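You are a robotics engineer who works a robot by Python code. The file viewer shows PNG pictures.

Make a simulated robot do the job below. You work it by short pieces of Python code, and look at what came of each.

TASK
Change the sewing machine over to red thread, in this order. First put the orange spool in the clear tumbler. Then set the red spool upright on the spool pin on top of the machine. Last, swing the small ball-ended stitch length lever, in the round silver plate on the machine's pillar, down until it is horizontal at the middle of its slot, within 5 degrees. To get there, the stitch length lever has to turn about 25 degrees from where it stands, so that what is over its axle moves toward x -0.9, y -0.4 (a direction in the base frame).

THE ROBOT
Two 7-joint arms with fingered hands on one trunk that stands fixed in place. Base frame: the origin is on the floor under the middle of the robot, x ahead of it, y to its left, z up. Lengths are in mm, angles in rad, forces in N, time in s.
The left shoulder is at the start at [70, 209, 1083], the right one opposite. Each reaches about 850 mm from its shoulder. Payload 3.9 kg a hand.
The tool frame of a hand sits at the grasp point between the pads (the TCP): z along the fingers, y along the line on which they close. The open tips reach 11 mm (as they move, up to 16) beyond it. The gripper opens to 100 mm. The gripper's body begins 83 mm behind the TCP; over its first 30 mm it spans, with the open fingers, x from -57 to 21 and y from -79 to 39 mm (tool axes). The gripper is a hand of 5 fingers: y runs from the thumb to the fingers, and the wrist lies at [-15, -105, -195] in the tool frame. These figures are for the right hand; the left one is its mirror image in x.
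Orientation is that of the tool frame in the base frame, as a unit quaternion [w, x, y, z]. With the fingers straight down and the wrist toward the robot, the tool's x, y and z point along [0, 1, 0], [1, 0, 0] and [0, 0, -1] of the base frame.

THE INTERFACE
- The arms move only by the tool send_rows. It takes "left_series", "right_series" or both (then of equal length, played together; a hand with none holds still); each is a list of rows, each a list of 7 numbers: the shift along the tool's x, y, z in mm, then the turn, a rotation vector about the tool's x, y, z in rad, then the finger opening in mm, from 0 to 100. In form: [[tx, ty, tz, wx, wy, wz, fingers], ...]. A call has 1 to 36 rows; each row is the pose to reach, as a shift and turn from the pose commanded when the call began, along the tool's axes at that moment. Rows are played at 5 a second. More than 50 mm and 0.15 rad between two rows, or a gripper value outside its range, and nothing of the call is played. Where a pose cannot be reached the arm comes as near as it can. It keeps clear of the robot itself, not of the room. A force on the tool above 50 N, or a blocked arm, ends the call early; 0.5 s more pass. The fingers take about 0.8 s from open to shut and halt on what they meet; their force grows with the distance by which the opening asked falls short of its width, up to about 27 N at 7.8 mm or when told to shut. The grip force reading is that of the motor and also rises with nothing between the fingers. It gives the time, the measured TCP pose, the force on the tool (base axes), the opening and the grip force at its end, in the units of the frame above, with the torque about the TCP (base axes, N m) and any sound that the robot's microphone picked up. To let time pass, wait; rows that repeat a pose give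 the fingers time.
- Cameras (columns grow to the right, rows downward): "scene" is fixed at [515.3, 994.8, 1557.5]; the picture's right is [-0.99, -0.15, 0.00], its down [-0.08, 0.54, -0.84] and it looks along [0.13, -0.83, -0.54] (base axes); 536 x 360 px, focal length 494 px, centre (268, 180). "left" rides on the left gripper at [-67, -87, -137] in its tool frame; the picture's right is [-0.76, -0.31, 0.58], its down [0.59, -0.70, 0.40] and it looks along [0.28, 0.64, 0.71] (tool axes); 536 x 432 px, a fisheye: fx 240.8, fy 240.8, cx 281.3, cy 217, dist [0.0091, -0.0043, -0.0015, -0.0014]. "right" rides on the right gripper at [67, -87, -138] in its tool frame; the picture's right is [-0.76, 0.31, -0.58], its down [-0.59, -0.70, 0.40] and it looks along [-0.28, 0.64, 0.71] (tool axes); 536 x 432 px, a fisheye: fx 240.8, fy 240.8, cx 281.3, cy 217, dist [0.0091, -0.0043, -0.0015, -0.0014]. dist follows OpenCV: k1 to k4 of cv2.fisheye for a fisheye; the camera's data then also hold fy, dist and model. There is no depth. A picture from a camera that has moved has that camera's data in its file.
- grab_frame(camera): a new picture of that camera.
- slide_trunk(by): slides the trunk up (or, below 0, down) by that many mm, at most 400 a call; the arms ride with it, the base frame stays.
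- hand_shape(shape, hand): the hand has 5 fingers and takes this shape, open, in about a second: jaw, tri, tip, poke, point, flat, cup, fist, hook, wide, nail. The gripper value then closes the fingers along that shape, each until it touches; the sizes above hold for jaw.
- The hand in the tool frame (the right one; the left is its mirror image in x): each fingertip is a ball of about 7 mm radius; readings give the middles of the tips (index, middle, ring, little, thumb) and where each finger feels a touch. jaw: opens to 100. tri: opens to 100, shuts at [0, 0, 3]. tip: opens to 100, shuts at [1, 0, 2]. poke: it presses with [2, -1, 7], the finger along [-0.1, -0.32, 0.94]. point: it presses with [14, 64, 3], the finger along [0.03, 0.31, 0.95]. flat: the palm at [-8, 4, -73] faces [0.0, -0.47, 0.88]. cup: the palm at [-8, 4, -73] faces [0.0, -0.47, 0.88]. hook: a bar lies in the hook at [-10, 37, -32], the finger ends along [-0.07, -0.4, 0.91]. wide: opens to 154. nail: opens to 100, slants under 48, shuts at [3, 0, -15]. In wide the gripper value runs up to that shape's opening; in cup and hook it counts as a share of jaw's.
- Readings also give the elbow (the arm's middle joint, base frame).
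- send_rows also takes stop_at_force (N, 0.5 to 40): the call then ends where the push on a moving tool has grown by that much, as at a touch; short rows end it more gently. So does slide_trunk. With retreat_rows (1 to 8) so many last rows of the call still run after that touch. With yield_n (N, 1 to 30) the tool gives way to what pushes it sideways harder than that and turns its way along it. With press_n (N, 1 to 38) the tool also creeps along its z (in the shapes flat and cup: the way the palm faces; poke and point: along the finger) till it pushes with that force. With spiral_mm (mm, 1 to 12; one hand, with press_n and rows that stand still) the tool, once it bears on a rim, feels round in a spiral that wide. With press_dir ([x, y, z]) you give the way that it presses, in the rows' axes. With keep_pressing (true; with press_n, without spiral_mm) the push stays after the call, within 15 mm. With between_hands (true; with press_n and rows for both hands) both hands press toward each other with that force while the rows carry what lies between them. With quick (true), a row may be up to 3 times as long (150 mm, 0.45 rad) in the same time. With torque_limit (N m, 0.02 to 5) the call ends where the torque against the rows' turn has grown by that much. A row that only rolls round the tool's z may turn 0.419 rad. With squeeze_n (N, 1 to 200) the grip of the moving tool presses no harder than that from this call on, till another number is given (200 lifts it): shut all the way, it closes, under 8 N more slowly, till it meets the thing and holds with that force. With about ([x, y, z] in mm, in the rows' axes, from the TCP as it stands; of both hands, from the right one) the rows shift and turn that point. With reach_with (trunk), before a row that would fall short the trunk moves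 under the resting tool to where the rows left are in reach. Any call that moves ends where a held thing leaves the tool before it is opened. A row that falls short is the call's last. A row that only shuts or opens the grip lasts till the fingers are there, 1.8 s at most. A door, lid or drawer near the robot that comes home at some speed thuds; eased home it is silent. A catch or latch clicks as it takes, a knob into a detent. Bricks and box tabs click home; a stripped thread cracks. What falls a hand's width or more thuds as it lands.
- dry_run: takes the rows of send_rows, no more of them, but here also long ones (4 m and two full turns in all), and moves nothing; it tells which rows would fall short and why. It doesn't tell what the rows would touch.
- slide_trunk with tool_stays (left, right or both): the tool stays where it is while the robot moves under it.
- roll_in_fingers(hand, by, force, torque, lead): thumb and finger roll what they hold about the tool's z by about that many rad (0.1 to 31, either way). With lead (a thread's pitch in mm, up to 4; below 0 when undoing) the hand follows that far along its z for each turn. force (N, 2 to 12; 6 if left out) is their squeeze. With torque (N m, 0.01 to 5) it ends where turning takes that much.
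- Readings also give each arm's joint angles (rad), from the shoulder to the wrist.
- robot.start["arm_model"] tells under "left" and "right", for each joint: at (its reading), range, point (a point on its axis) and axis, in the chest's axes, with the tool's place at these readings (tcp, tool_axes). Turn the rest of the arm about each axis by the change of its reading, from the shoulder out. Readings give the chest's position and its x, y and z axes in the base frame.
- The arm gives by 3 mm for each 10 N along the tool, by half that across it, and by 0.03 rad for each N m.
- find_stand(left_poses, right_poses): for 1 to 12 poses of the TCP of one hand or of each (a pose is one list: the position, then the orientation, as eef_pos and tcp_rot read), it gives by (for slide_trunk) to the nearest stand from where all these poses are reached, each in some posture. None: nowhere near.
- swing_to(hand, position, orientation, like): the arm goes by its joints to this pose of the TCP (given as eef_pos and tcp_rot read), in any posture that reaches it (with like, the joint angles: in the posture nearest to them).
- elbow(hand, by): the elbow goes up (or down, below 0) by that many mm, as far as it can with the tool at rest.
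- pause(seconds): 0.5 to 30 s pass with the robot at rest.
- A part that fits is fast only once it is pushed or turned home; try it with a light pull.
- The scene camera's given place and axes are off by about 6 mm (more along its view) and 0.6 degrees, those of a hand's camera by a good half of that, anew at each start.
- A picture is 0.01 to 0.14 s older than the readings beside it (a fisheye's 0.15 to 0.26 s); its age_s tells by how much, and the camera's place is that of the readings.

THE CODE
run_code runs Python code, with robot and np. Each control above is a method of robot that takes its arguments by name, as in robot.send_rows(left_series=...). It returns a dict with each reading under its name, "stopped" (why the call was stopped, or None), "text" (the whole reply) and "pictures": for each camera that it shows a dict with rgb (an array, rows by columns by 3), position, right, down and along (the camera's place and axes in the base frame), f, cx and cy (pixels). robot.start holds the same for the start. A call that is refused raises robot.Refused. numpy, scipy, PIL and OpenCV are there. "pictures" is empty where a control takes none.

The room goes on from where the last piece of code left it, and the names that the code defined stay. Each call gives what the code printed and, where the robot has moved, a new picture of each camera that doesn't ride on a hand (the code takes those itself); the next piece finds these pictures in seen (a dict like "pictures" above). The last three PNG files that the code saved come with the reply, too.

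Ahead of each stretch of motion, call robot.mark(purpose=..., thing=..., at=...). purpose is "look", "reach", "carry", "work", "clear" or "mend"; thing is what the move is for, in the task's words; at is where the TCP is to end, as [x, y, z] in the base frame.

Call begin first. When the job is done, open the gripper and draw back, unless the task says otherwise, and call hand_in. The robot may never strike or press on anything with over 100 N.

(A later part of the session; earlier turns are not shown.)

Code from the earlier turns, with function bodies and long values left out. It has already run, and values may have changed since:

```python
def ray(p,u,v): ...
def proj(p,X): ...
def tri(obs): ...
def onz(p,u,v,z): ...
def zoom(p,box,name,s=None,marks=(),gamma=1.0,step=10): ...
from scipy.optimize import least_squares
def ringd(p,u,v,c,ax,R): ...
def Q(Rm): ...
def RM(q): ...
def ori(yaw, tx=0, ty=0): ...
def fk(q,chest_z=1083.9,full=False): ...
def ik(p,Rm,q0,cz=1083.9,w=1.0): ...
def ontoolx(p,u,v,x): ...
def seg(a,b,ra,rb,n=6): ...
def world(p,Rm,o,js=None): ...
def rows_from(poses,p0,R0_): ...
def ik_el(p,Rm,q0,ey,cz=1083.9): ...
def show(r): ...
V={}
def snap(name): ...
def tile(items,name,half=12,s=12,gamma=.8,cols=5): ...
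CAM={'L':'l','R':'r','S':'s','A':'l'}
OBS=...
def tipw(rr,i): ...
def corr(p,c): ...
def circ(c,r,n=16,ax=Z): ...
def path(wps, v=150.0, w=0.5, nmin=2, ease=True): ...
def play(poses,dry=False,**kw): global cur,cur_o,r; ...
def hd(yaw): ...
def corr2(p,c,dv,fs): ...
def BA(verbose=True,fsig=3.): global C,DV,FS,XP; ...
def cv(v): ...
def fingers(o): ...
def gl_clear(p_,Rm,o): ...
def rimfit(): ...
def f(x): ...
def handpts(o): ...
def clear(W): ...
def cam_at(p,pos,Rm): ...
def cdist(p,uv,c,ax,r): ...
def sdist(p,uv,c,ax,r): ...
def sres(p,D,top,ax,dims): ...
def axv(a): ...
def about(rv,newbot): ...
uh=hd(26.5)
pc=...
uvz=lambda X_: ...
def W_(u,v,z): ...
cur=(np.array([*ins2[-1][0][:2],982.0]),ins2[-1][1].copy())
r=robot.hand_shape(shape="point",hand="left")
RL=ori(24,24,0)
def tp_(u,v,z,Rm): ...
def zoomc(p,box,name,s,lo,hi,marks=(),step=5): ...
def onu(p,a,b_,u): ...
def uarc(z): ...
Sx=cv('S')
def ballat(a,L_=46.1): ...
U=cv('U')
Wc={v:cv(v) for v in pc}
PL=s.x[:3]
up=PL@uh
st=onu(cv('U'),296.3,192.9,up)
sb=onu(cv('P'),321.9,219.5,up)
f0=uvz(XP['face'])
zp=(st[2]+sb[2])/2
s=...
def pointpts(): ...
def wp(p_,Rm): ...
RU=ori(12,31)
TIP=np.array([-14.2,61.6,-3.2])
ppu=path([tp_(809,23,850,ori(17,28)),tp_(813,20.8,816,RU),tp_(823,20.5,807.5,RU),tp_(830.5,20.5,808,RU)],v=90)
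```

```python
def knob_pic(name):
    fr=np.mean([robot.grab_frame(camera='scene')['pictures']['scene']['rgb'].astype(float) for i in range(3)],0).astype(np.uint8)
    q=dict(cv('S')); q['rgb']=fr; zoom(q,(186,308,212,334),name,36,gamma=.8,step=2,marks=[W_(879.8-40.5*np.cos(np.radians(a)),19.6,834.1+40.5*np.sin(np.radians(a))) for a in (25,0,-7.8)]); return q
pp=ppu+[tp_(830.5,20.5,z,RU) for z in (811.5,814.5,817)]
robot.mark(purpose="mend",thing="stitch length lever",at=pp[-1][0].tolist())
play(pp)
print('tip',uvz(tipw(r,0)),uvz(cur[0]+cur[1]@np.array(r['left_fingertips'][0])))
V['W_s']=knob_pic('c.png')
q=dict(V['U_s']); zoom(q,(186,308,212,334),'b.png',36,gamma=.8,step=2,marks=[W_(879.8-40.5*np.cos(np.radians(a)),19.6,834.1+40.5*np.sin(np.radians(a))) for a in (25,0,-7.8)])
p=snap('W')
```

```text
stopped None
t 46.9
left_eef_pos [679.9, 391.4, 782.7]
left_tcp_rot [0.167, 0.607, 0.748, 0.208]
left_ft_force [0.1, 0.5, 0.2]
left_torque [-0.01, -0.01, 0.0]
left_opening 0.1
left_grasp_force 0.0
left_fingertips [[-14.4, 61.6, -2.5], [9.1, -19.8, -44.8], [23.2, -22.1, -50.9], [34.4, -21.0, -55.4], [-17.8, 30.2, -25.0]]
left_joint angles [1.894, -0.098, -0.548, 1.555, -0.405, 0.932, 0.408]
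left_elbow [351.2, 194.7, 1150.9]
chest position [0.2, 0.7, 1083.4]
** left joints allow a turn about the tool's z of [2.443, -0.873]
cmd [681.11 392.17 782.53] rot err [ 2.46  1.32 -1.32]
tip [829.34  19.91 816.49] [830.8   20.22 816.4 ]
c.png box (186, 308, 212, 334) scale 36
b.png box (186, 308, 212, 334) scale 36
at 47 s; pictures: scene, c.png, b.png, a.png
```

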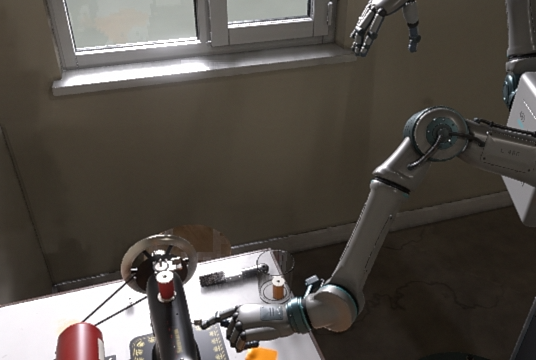

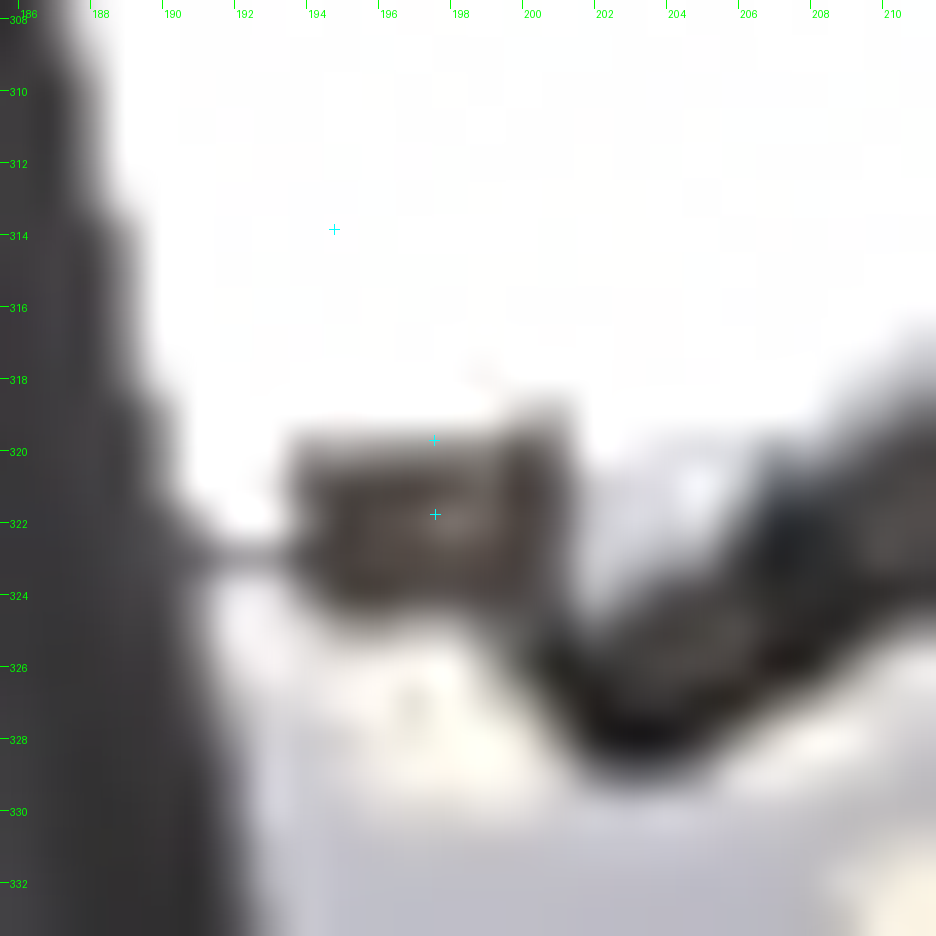

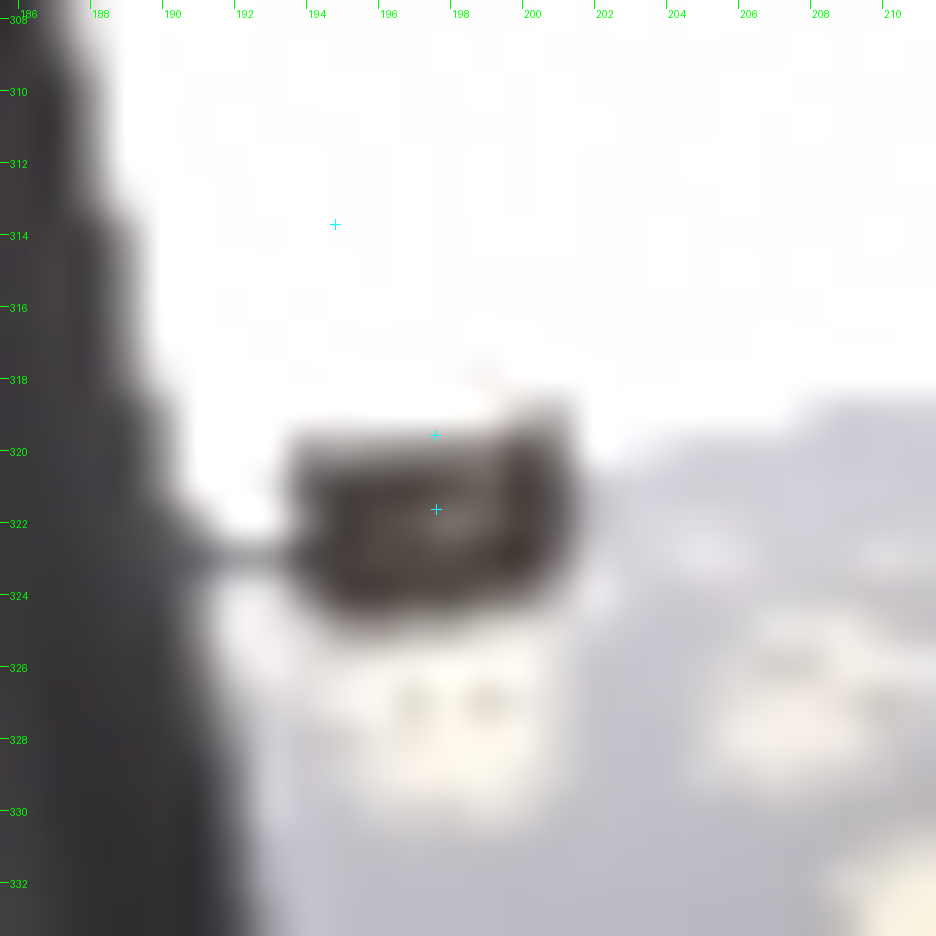

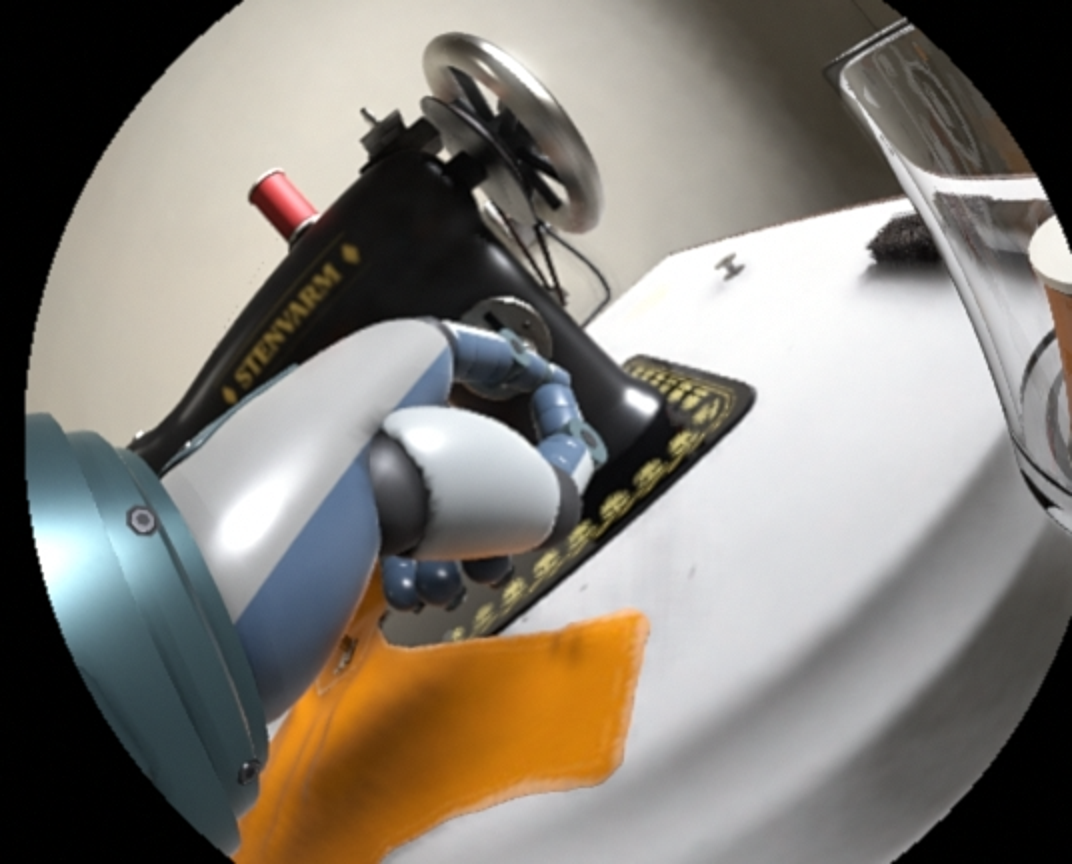

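```python
pp=[tp_(830.7,20.5,z,RU) for z in (819,821.2,823)]
robot.mark(purpose="mend",thing="stitch length lever",at=pp[-1][0].tolist())
play(pp)
print('tip',uvz(tipw(r,0)),uvz(cur[0]+cur[1]@np.array(r['left_fingertips'][0])))
V['X_s']=knob_pic('c.png')
p=snap('X'); zoomc(p,(230,140,290,200),'b.png',16,10,200)
```

```text
stopped None
t 48.0
left_eef_pos [681.2, 392.0, 788.2]
left_tcp_rot [0.166, 0.608, 0.749, 0.207]
left_ft_force [-0.3, 1.0, -1.3]
left_torque [-0.02, 0.04, -0.01]
left_opening 93.1
left_grasp_force 0.0
left_fingertips [[-14.8, 60.5, -3.1], [9.1, -19.8, -44.8], [23.2, -22.1, -50.9], [34.4, -21.0, -55.4], [-17.8, 30.2, -25.0]]
left_joint angles [1.911, -0.099, -0.548, 1.566, -0.414, 0.925, 0.415]
left_elbow [351.5, 197.6, 1157.5]
chest position [0.3, 0.7, 1083.4]
** left_touch [[-10.2, 67.6, -5.7], None, None, None, None]
** left joints allow a turn about the tool's z of [2.443, -0.873]
cmd [681.29 392.26 788.53] rot err [ 2.1   4.78 -1.53]
tip [829.57  19.75 821.76] [829.69  20.14 822.35]
c.png box (186, 308, 212, 334) scale 36
b.png box (230, 140, 290, 200) scale 16
at 48 s; pictures: scene, c.png, a.png, b.png
```

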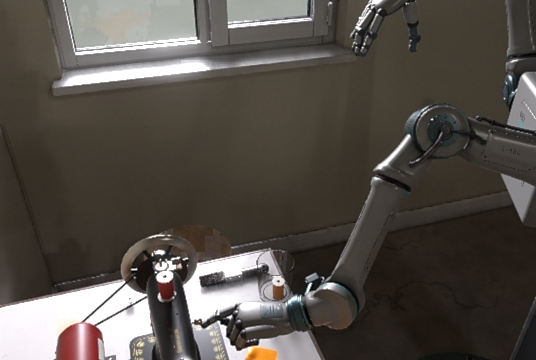

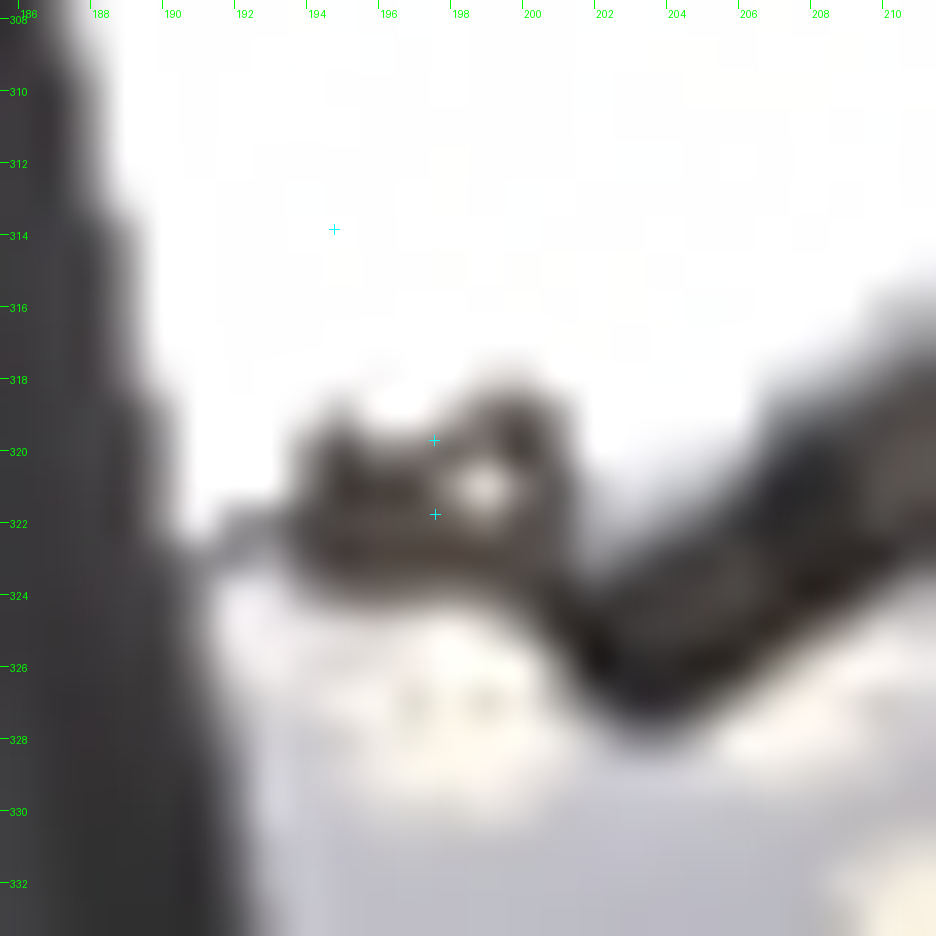

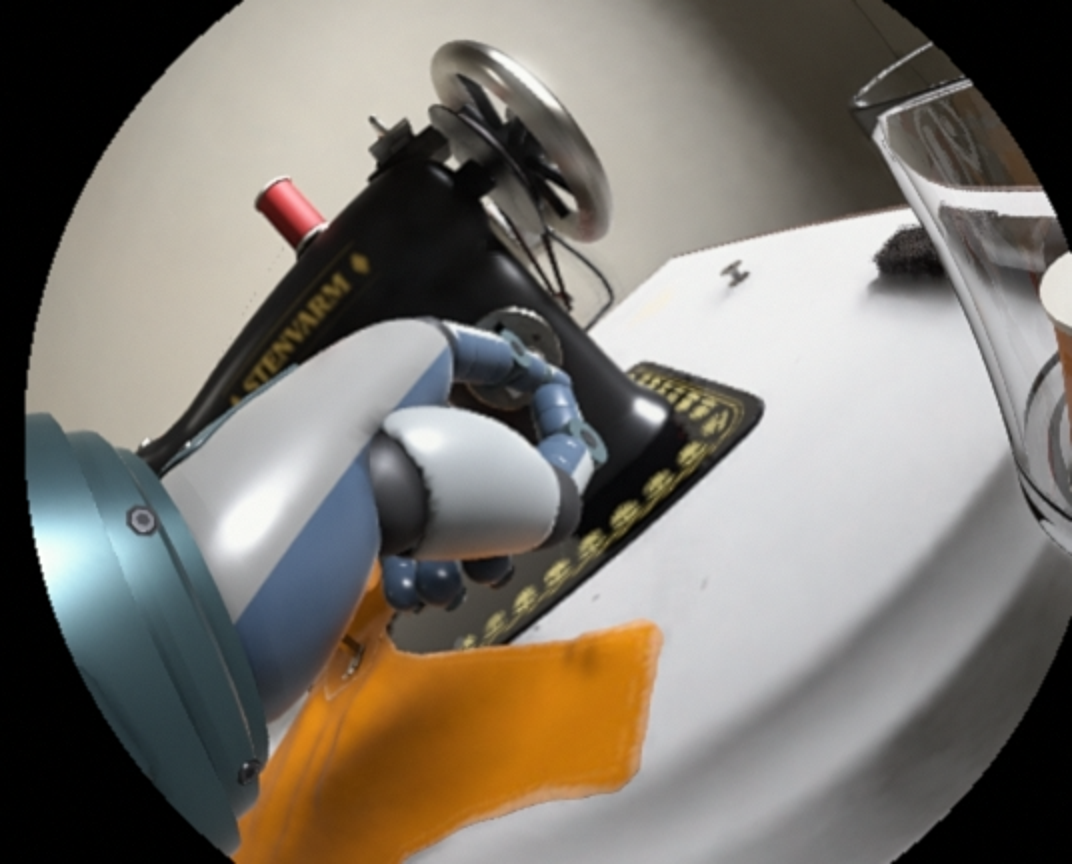

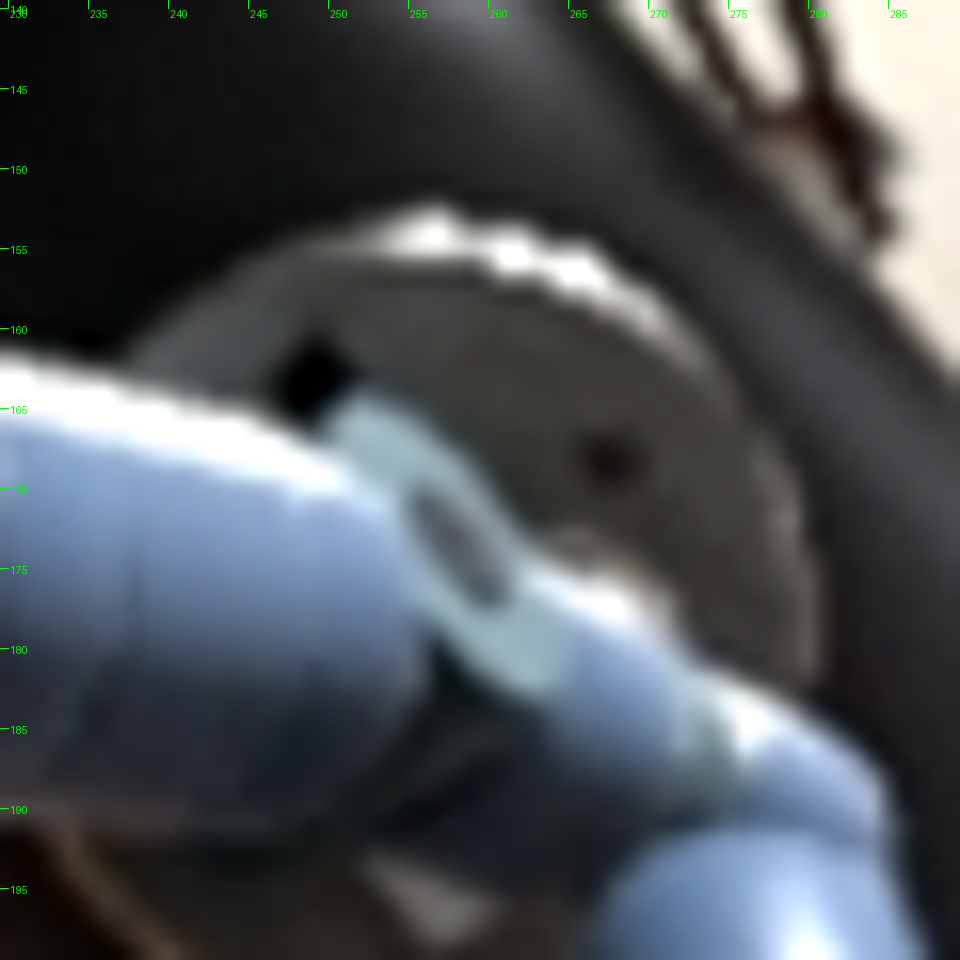

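```python
def cen(q,rows=(309,328)):
    g=q['rgb'].astype(float).mean(2); out=[]
    for c in (194,195,196,197,198):
        col=g[rows[0]:rows[1],c]; bg=np.where(np.arange(*rows)<323,252,235); w=np.clip((bg-col)/(bg-85),0,1); w[w<.15]=0
        out.append((w@np.arange(*rows))/w.sum())
    return np.array(out)
for k in ['U_s','W_s','X_s']: print(k,cen(V[k],(314,327)))
pp=[tp_(831.3,20.5,825,RU),tp_(831.7,20.5,826.5,RU)]
robot.mark(purpose="mend",thing="stitch length lever",at=pp[-1][0].tolist())
play(pp)
print('tip',uvz(tipw(r,0)),uvz(cur[0]+cur[1]@np.array(r['left_fingertips'][0])))
V['Y_s']=knob_pic('c.png'); print(cen(V['Y_s'],(314,326)))
```

```text
U_s [322.25 322.48 322.49 322.4  322.37]
W_s [322.25 322.48 322.48 322.38 322.38]
X_s [322.03 321.92 322.21 322.03 321.73]
stopped None
t 48.9
left_eef_pos [680.9, 392.4, 792.4]
left_tcp_rot [0.167, 0.609, 0.747, 0.208]
left_ft_force [-1.5, -1.4, -1.1]
left_torque [0.08, 0.01, -0.07]
left_opening 93.1
left_grasp_force 0.1
left_fingertips [[-13.3, 61.0, -4.2], [9.1, -19.8, -44.8], [23.2, -22.1, -50.9], [34.4, -21.0, -55.4], [-17.8, 30.2, -25.0]]
left_joint angles [1.922, -0.099, -0.55, 1.573, -0.422, 0.925, 0.419]
left_elbow [347.8, 197.4, 1158.8]
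chest position [0.1, 0.6, 1083.4]
** left_touch [[-12.9, 67.1, -8.5], None, None, None, None]
** left joints allow a turn about the tool's z of [2.443, -0.873]
cmd [682.18 392.7  792.03] rot err [ 3.55  1.81 -5.53]
tip [829.51  21.54 827.31] [830.93  21.63 827.05]
c.png box (186, 308, 212, 334) scale 36
[320.54 320.28 320.35 320.3  320.25]
at 49 s; pictures: scene, c.png
```

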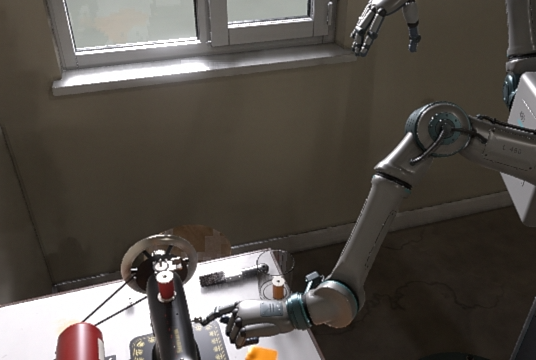

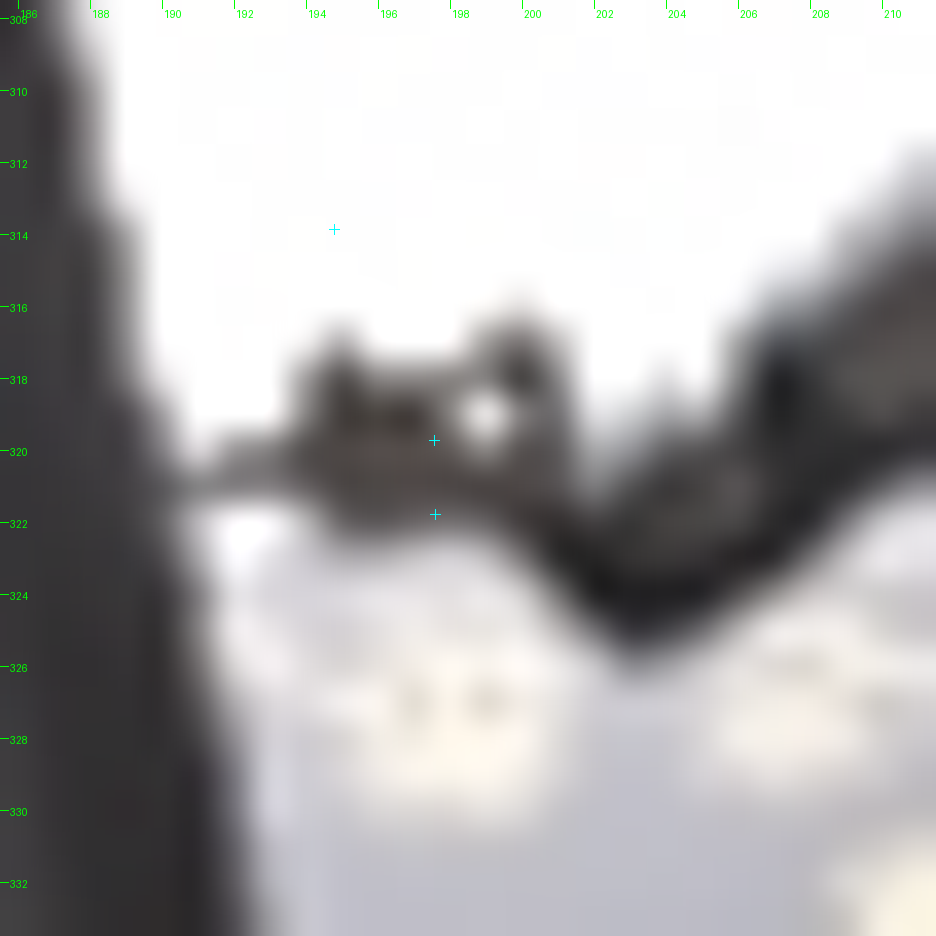

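```python
RF=ori(18,24)
fin=tp_(772,36,925,RF)
pp=[tp_(829,20.5,824,RU)]
c0=cur; cur=pp[0][:2]
pp+=path([tp_(818,21,823,RU),tp_(800,25,850,ori(13,29)),fin],v=110); cur=c0
for a,b_,o in pp: print(uvz(a+b_@TIP),clear(wp(a,b_)))
robot.mark(purpose="clear",thing="stitch length lever",at=fin[0].tolist())
d=play(pp,dry=True)
if 'every row' in d['text']:
    play(pp)
    p=snap('Z'); rZ=p['r']; CAM['Z']='l'
    V['Z']['rgb']=np.mean([robot.grab_frame(camera='left')['pictures']['left']['rgb'].astype(float) for i in range(4)],0).astype(np.uint8)
    c=[int(x) for x in proj(cv('Z'),PL).round()]; print(c)
    zoomc(cv('Z'),(c[0]-22,c[1]-22,c[0]+22,c[1]+22),'b.png',22,20,190,step=2)
    V['Z_s']=knob_pic('c.png'); print(cen(V['Z_s'],(314,326)))
```

```text
[829.   20.5 824. ] {'wheel': 74, 'hub': 98, 'glass': 35, 'arm': 68, 'pillar': 10, 'table': 53}
[818.8   20.91 823.  ] {'wheel': 78, 'hub': 104, 'glass': 39, 'arm': 76, 'pillar': 20, 'table': 52}
[808.97  22.57 830.31] {'wheel': 80, 'hub': 105, 'glass': 46, 'arm': 77, 'pillar': 30, 'table': 60}
[800.43  24.88 849.14] {'wheel': 78, 'hub': 101, 'glass': 60, 'arm': 71, 'pillar': 39, 'table': 80}
[791.89  27.39 866.58] {'wheel': 79, 'hub': 100, 'glass': 77, 'arm': 69, 'pillar': 48, 'table': 98}
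[784.18  30.03 884.57] {'wheel': 82, 'hub': 102, 'glass': 84, 'arm': 69, 'pillar': 56, 'table': 118}
[778.14  32.53 901.55] {'wheel': 85, 'hub': 105, 'glass': 94, 'arm': 71, 'pillar': 62, 'table': 136}
[774.11  34.63 915.69] {'wheel': 88, 'hub': 109, 'glass': 104, 'arm': 74, 'pillar': 66, 'table': 151}
[772.  36. 925.] {'wheel': 90, 'hub': 111, 'glass': 112, 'arm': 76, 'pillar': 69, 'table': 161}
9 every row is in reach
left fingertips at the last pose, as now bent (base frame): [[674.0, 377.0, 925.0], [580.0, 372.0, 929.0], [572.0, 383.0, 934.0], [569.0, 393.0, 938.0], [640.0, 362.0, 931.0]]
stopped None
t 51.2
left_eef_pos [617.1, 371.5, 895.6]
left_tcp_rot [0.12, 0.574, 0.792, 0.168]
left_ft_force [0.1, 0.5, 0.7]
left_torque [-0.03, 0.0, -0.02]
left_opening 0.3
left_grasp_force 0.0
left_fingertips [[-14.3, 63.0, -2.5], [9.1, -19.8, -44.8], [23.2, -22.1, -50.9], [34.4, -21.0, -55.4], [-17.8, 30.2, -25.0]]
left_joint angles [2.4, -0.183, -0.475, 1.957, -0.471, 0.648, 0.511]
left_elbow [278.9, 170.5, 1277.2]
chest position [-0.5, -0.9, 1084.7]
** left joints allow a turn about the tool's z of [3.84, -0.175]
cmd [618.16 373.2  897.02] rot err [1.76 3.57 2.94]
[317, 215]
b.png box (295, 193, 339, 237) scale 22
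c.png box (186, 308, 212, 334) scale 36
[320.52 320.23 320.49 320.3  319.99]
at 51 s; pictures: scene, a.png, b.png, c.png
```

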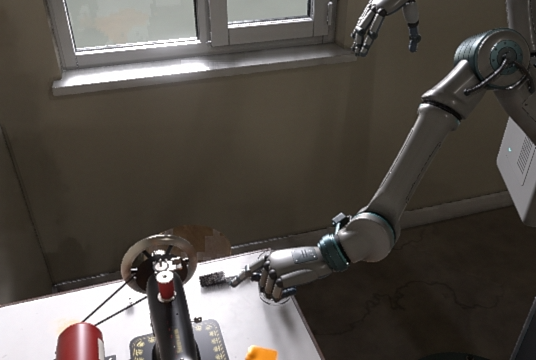

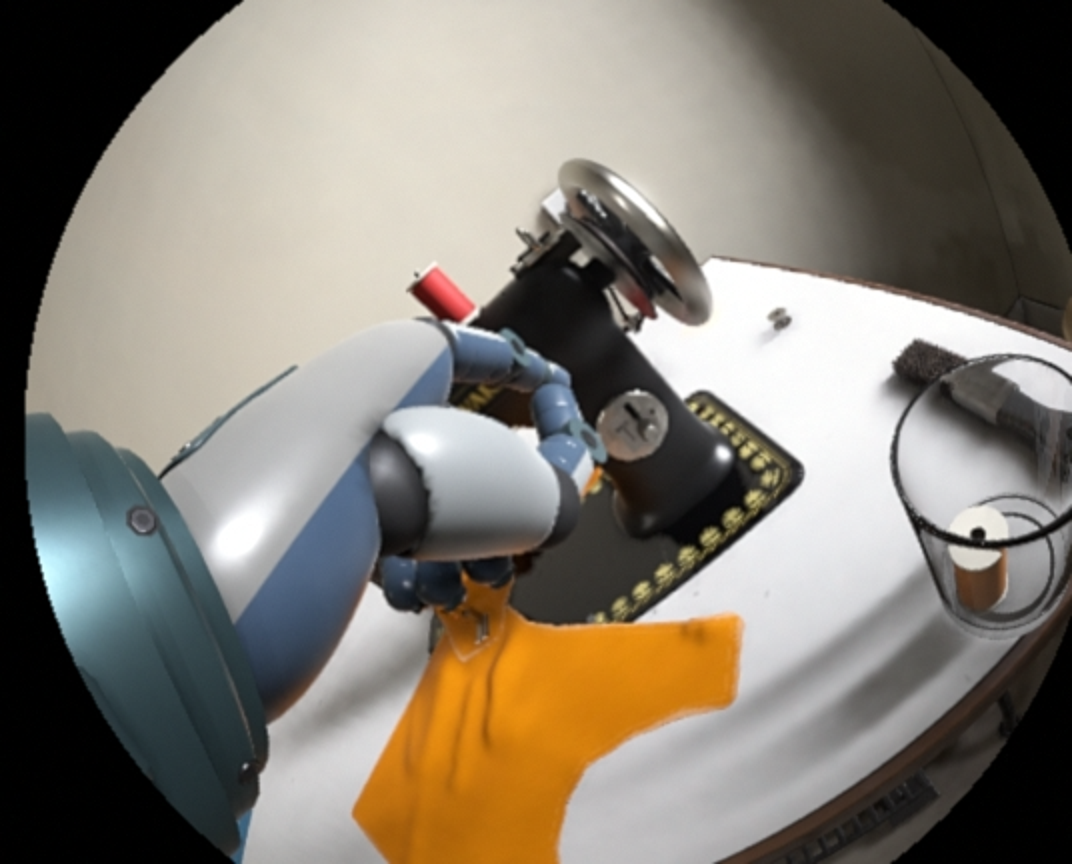

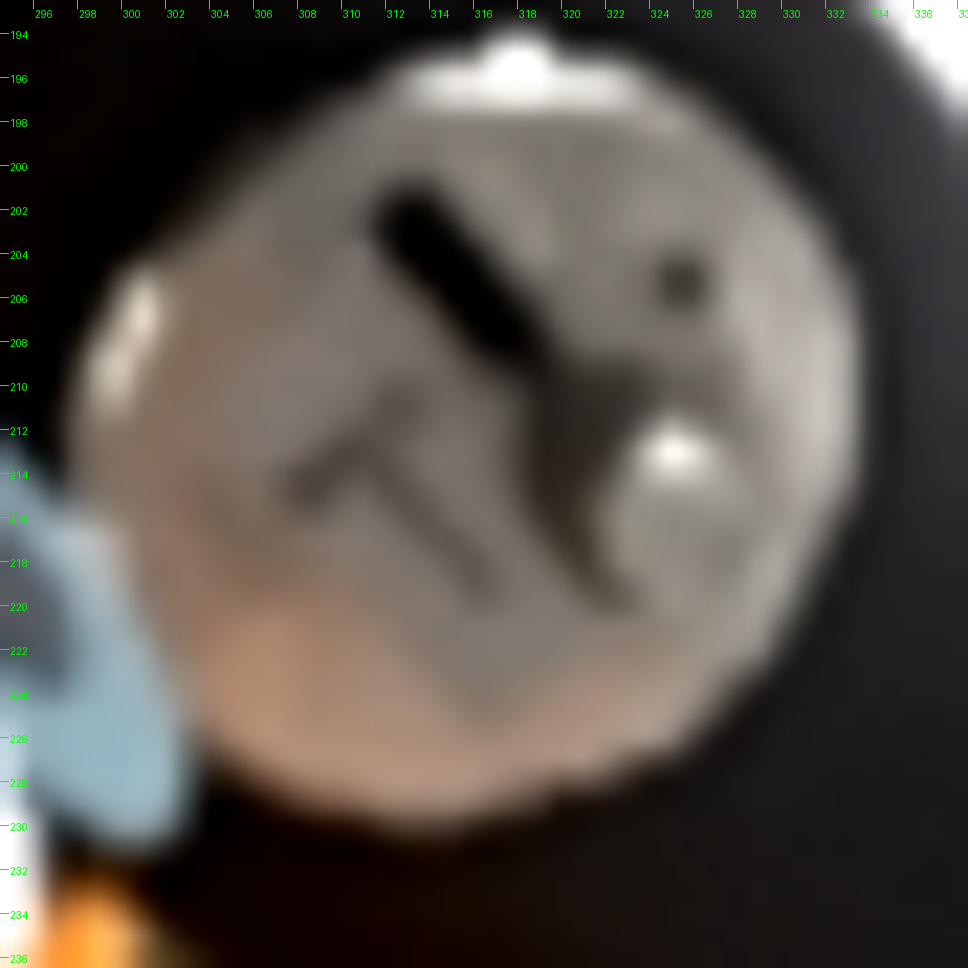

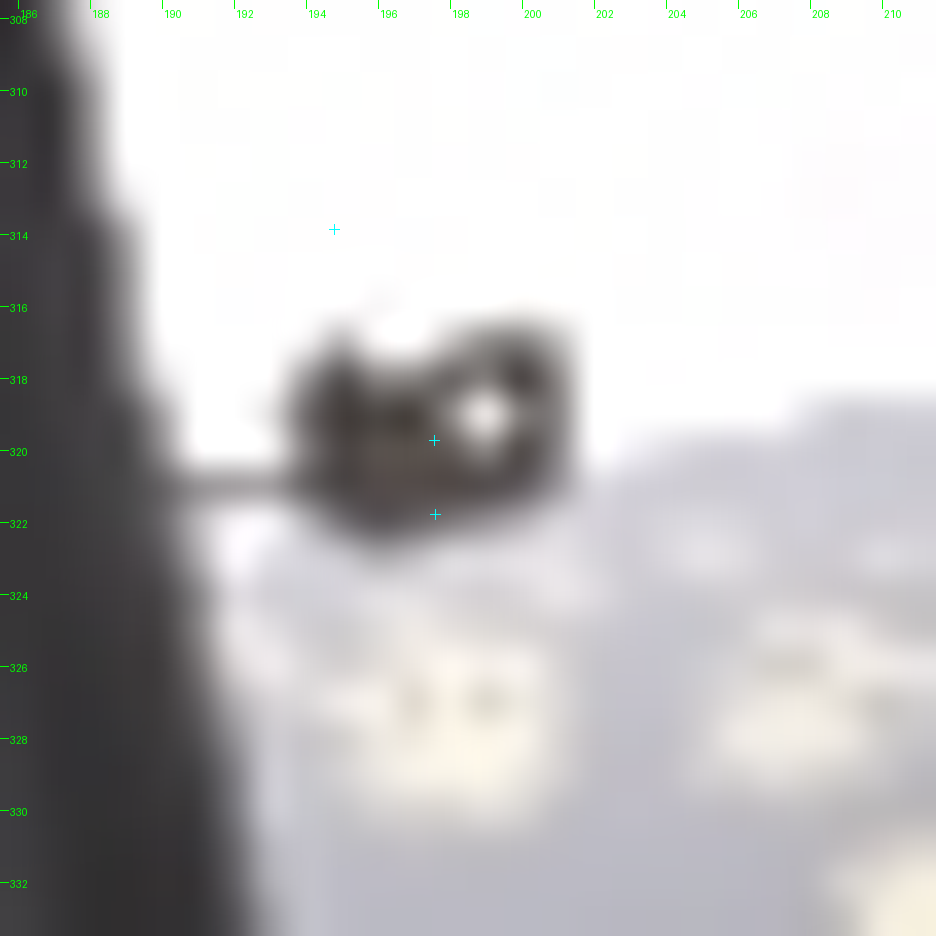

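```python
Zc=cv('Z'); sh=np.array([325.5,205.4])-proj(Zc,XP['pscrew']); print('shift',sh,'slot top',onu(Zc,*(np.array([312.7,201.7])-sh),up))
for a0 in (22,25,28):
    L_=(f0[2]-zp)/np.sin(np.radians(a0)); u0=f0[0]+L_*np.cos(np.radians(a0))
    s=least_squares(lambda x:proj(Zc,W_(u0-L_*np.cos(x[0]),x[1],zp+L_*np.sin(x[0])))+sh-[324.9,217.3],[0,19.5]); print(a0,'angle',np.degrees(s.x[0]),'v',s.x[1])
robot.mark(purpose="clear",thing="stitch length lever",at=cur[0].tolist())
r=robot.hand_shape(shape="jaw",hand="left"); show(r)
p=snap('ZZ')
ps=robot.grab_frame(camera='right')['pictures']['right']; zoom(ps,(140,60,290,250),'b.png',5,gamma=.7)
V['ZZ_s']=knob_pic('c.png'); print(cen(V['ZZ_s'],(314,326)))
```

```text
shift [-0.49 -0.67] slot top [856.21  19.25 850.5 ]
22 angle 0.9793743381341273 v 20.27667142141507
25 angle 1.4861706688319074 v 20.262403803277024
28 angle 2.0765440928280796 v 20.248071421173744
stopped None
t 52.1
left_eef_pos [617.4, 371.4, 896.0]
left_tcp_rot [0.121, 0.576, 0.791, 0.167]
left_ft_force [-0.5, 0.6, 0.2]
left_torque [0.0, 0.0, 0.0]
left_opening 98.7
left_grasp_force 0.1
left_fingertips [[-6.7, 55.4, -0.1], [11.3, 49.1, 5.9], [27.2, 49.1, 3.9], [45.0, 45.4, -16.9], [-0.7, -54.4, 3.6]]
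left_joint angles [2.402, -0.183, -0.473, 1.957, -0.473, 0.646, 0.511]
left_elbow [280.5, 171.1, 1278.9]
chest position [-0.3, -1.0, 1084.7]
b.png box (140, 60, 290, 250) scale 5
c.png box (186, 308, 212, 334) scale 36
[320.49 320.2  320.36 320.29 319.99]
at 52 s; pictures: scene, a.png, b.png, c.png
```

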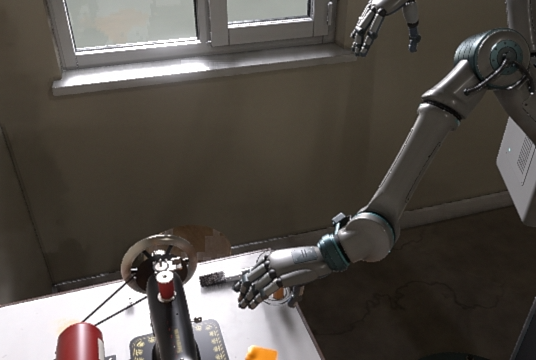

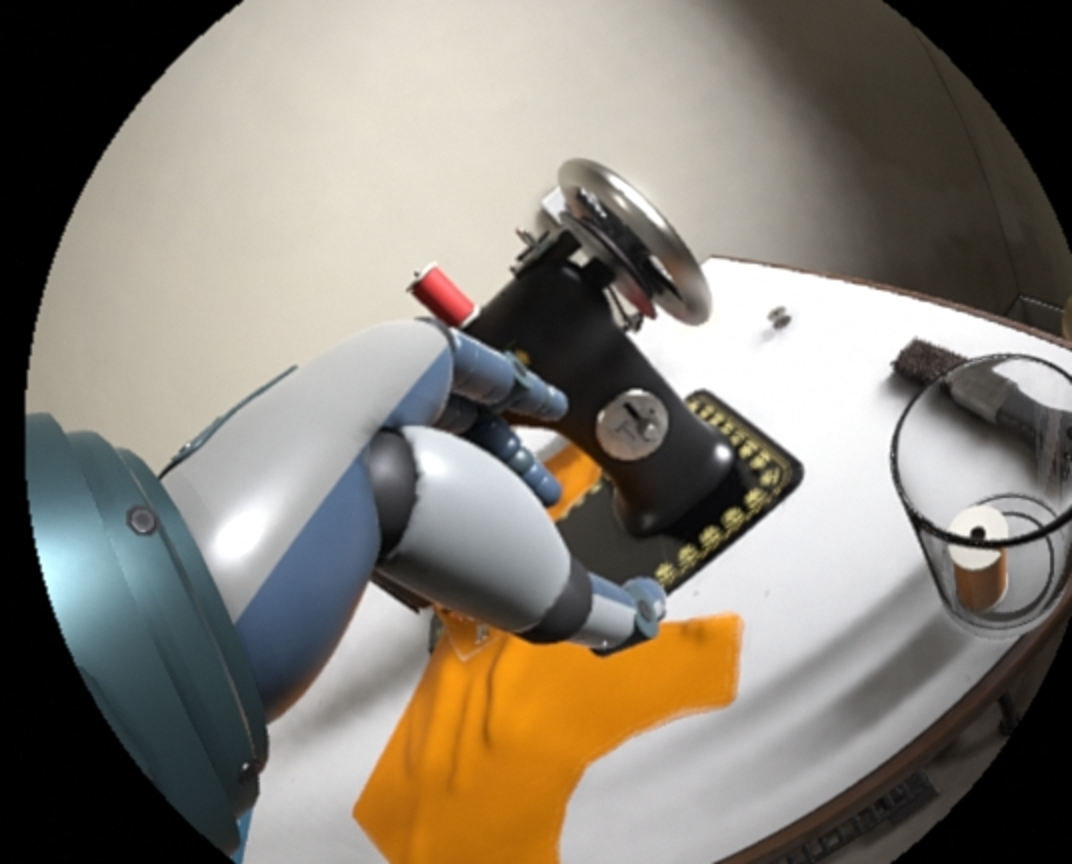

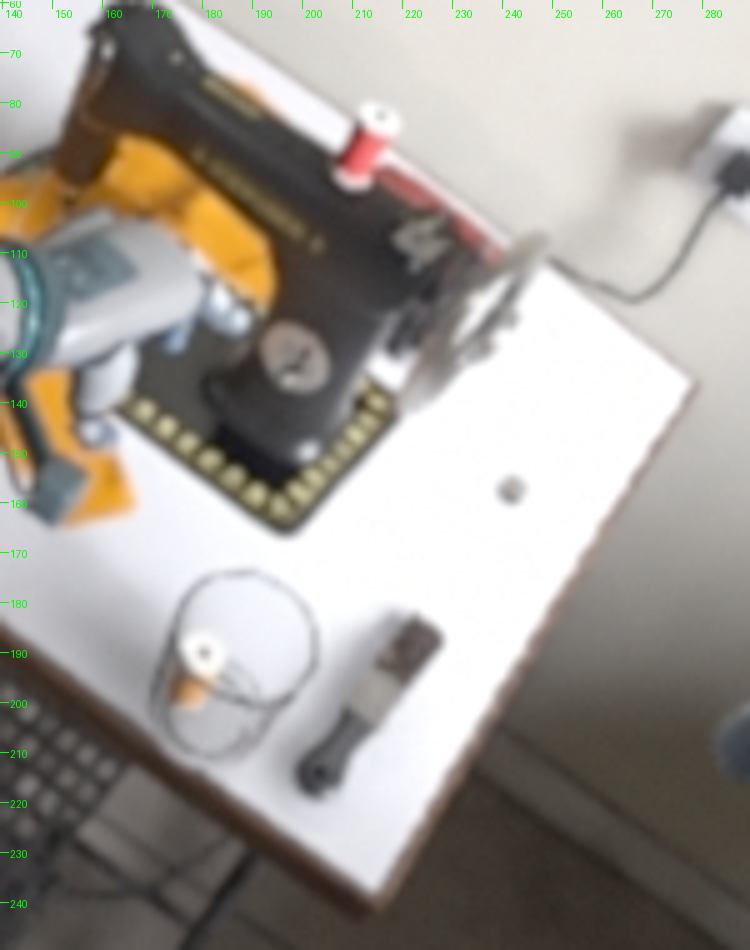

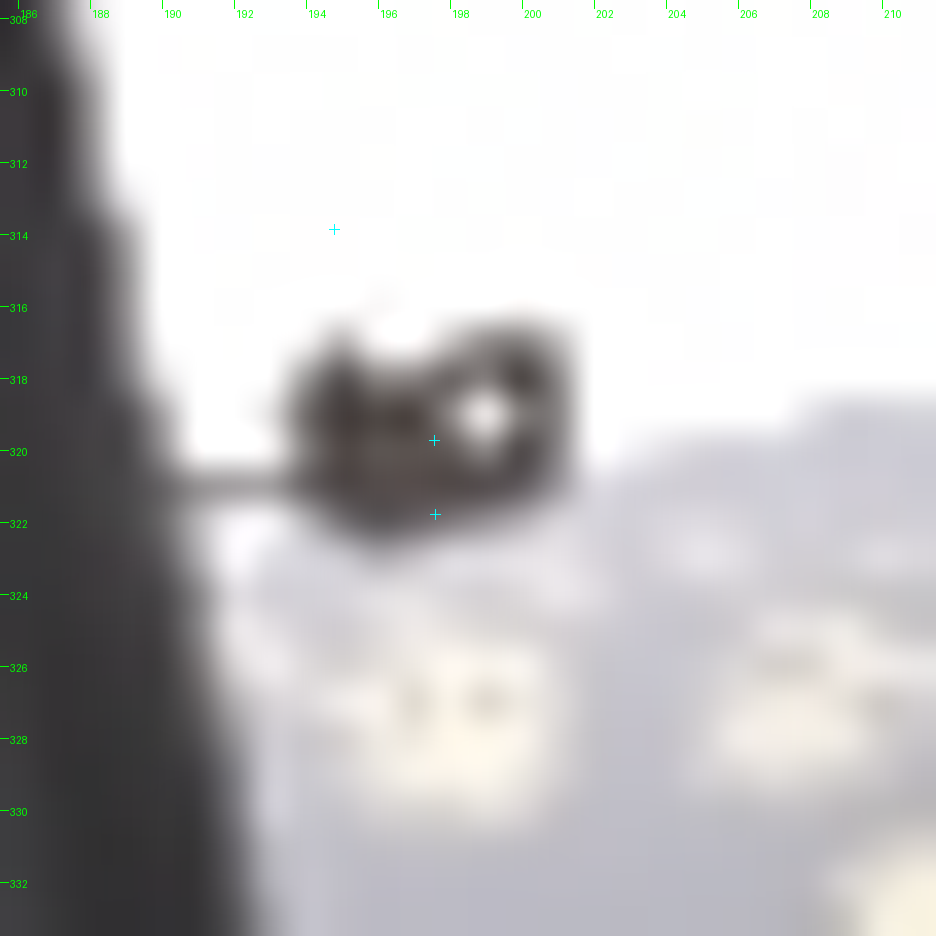

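Request:
hand_in()

```text
Handed in.
```

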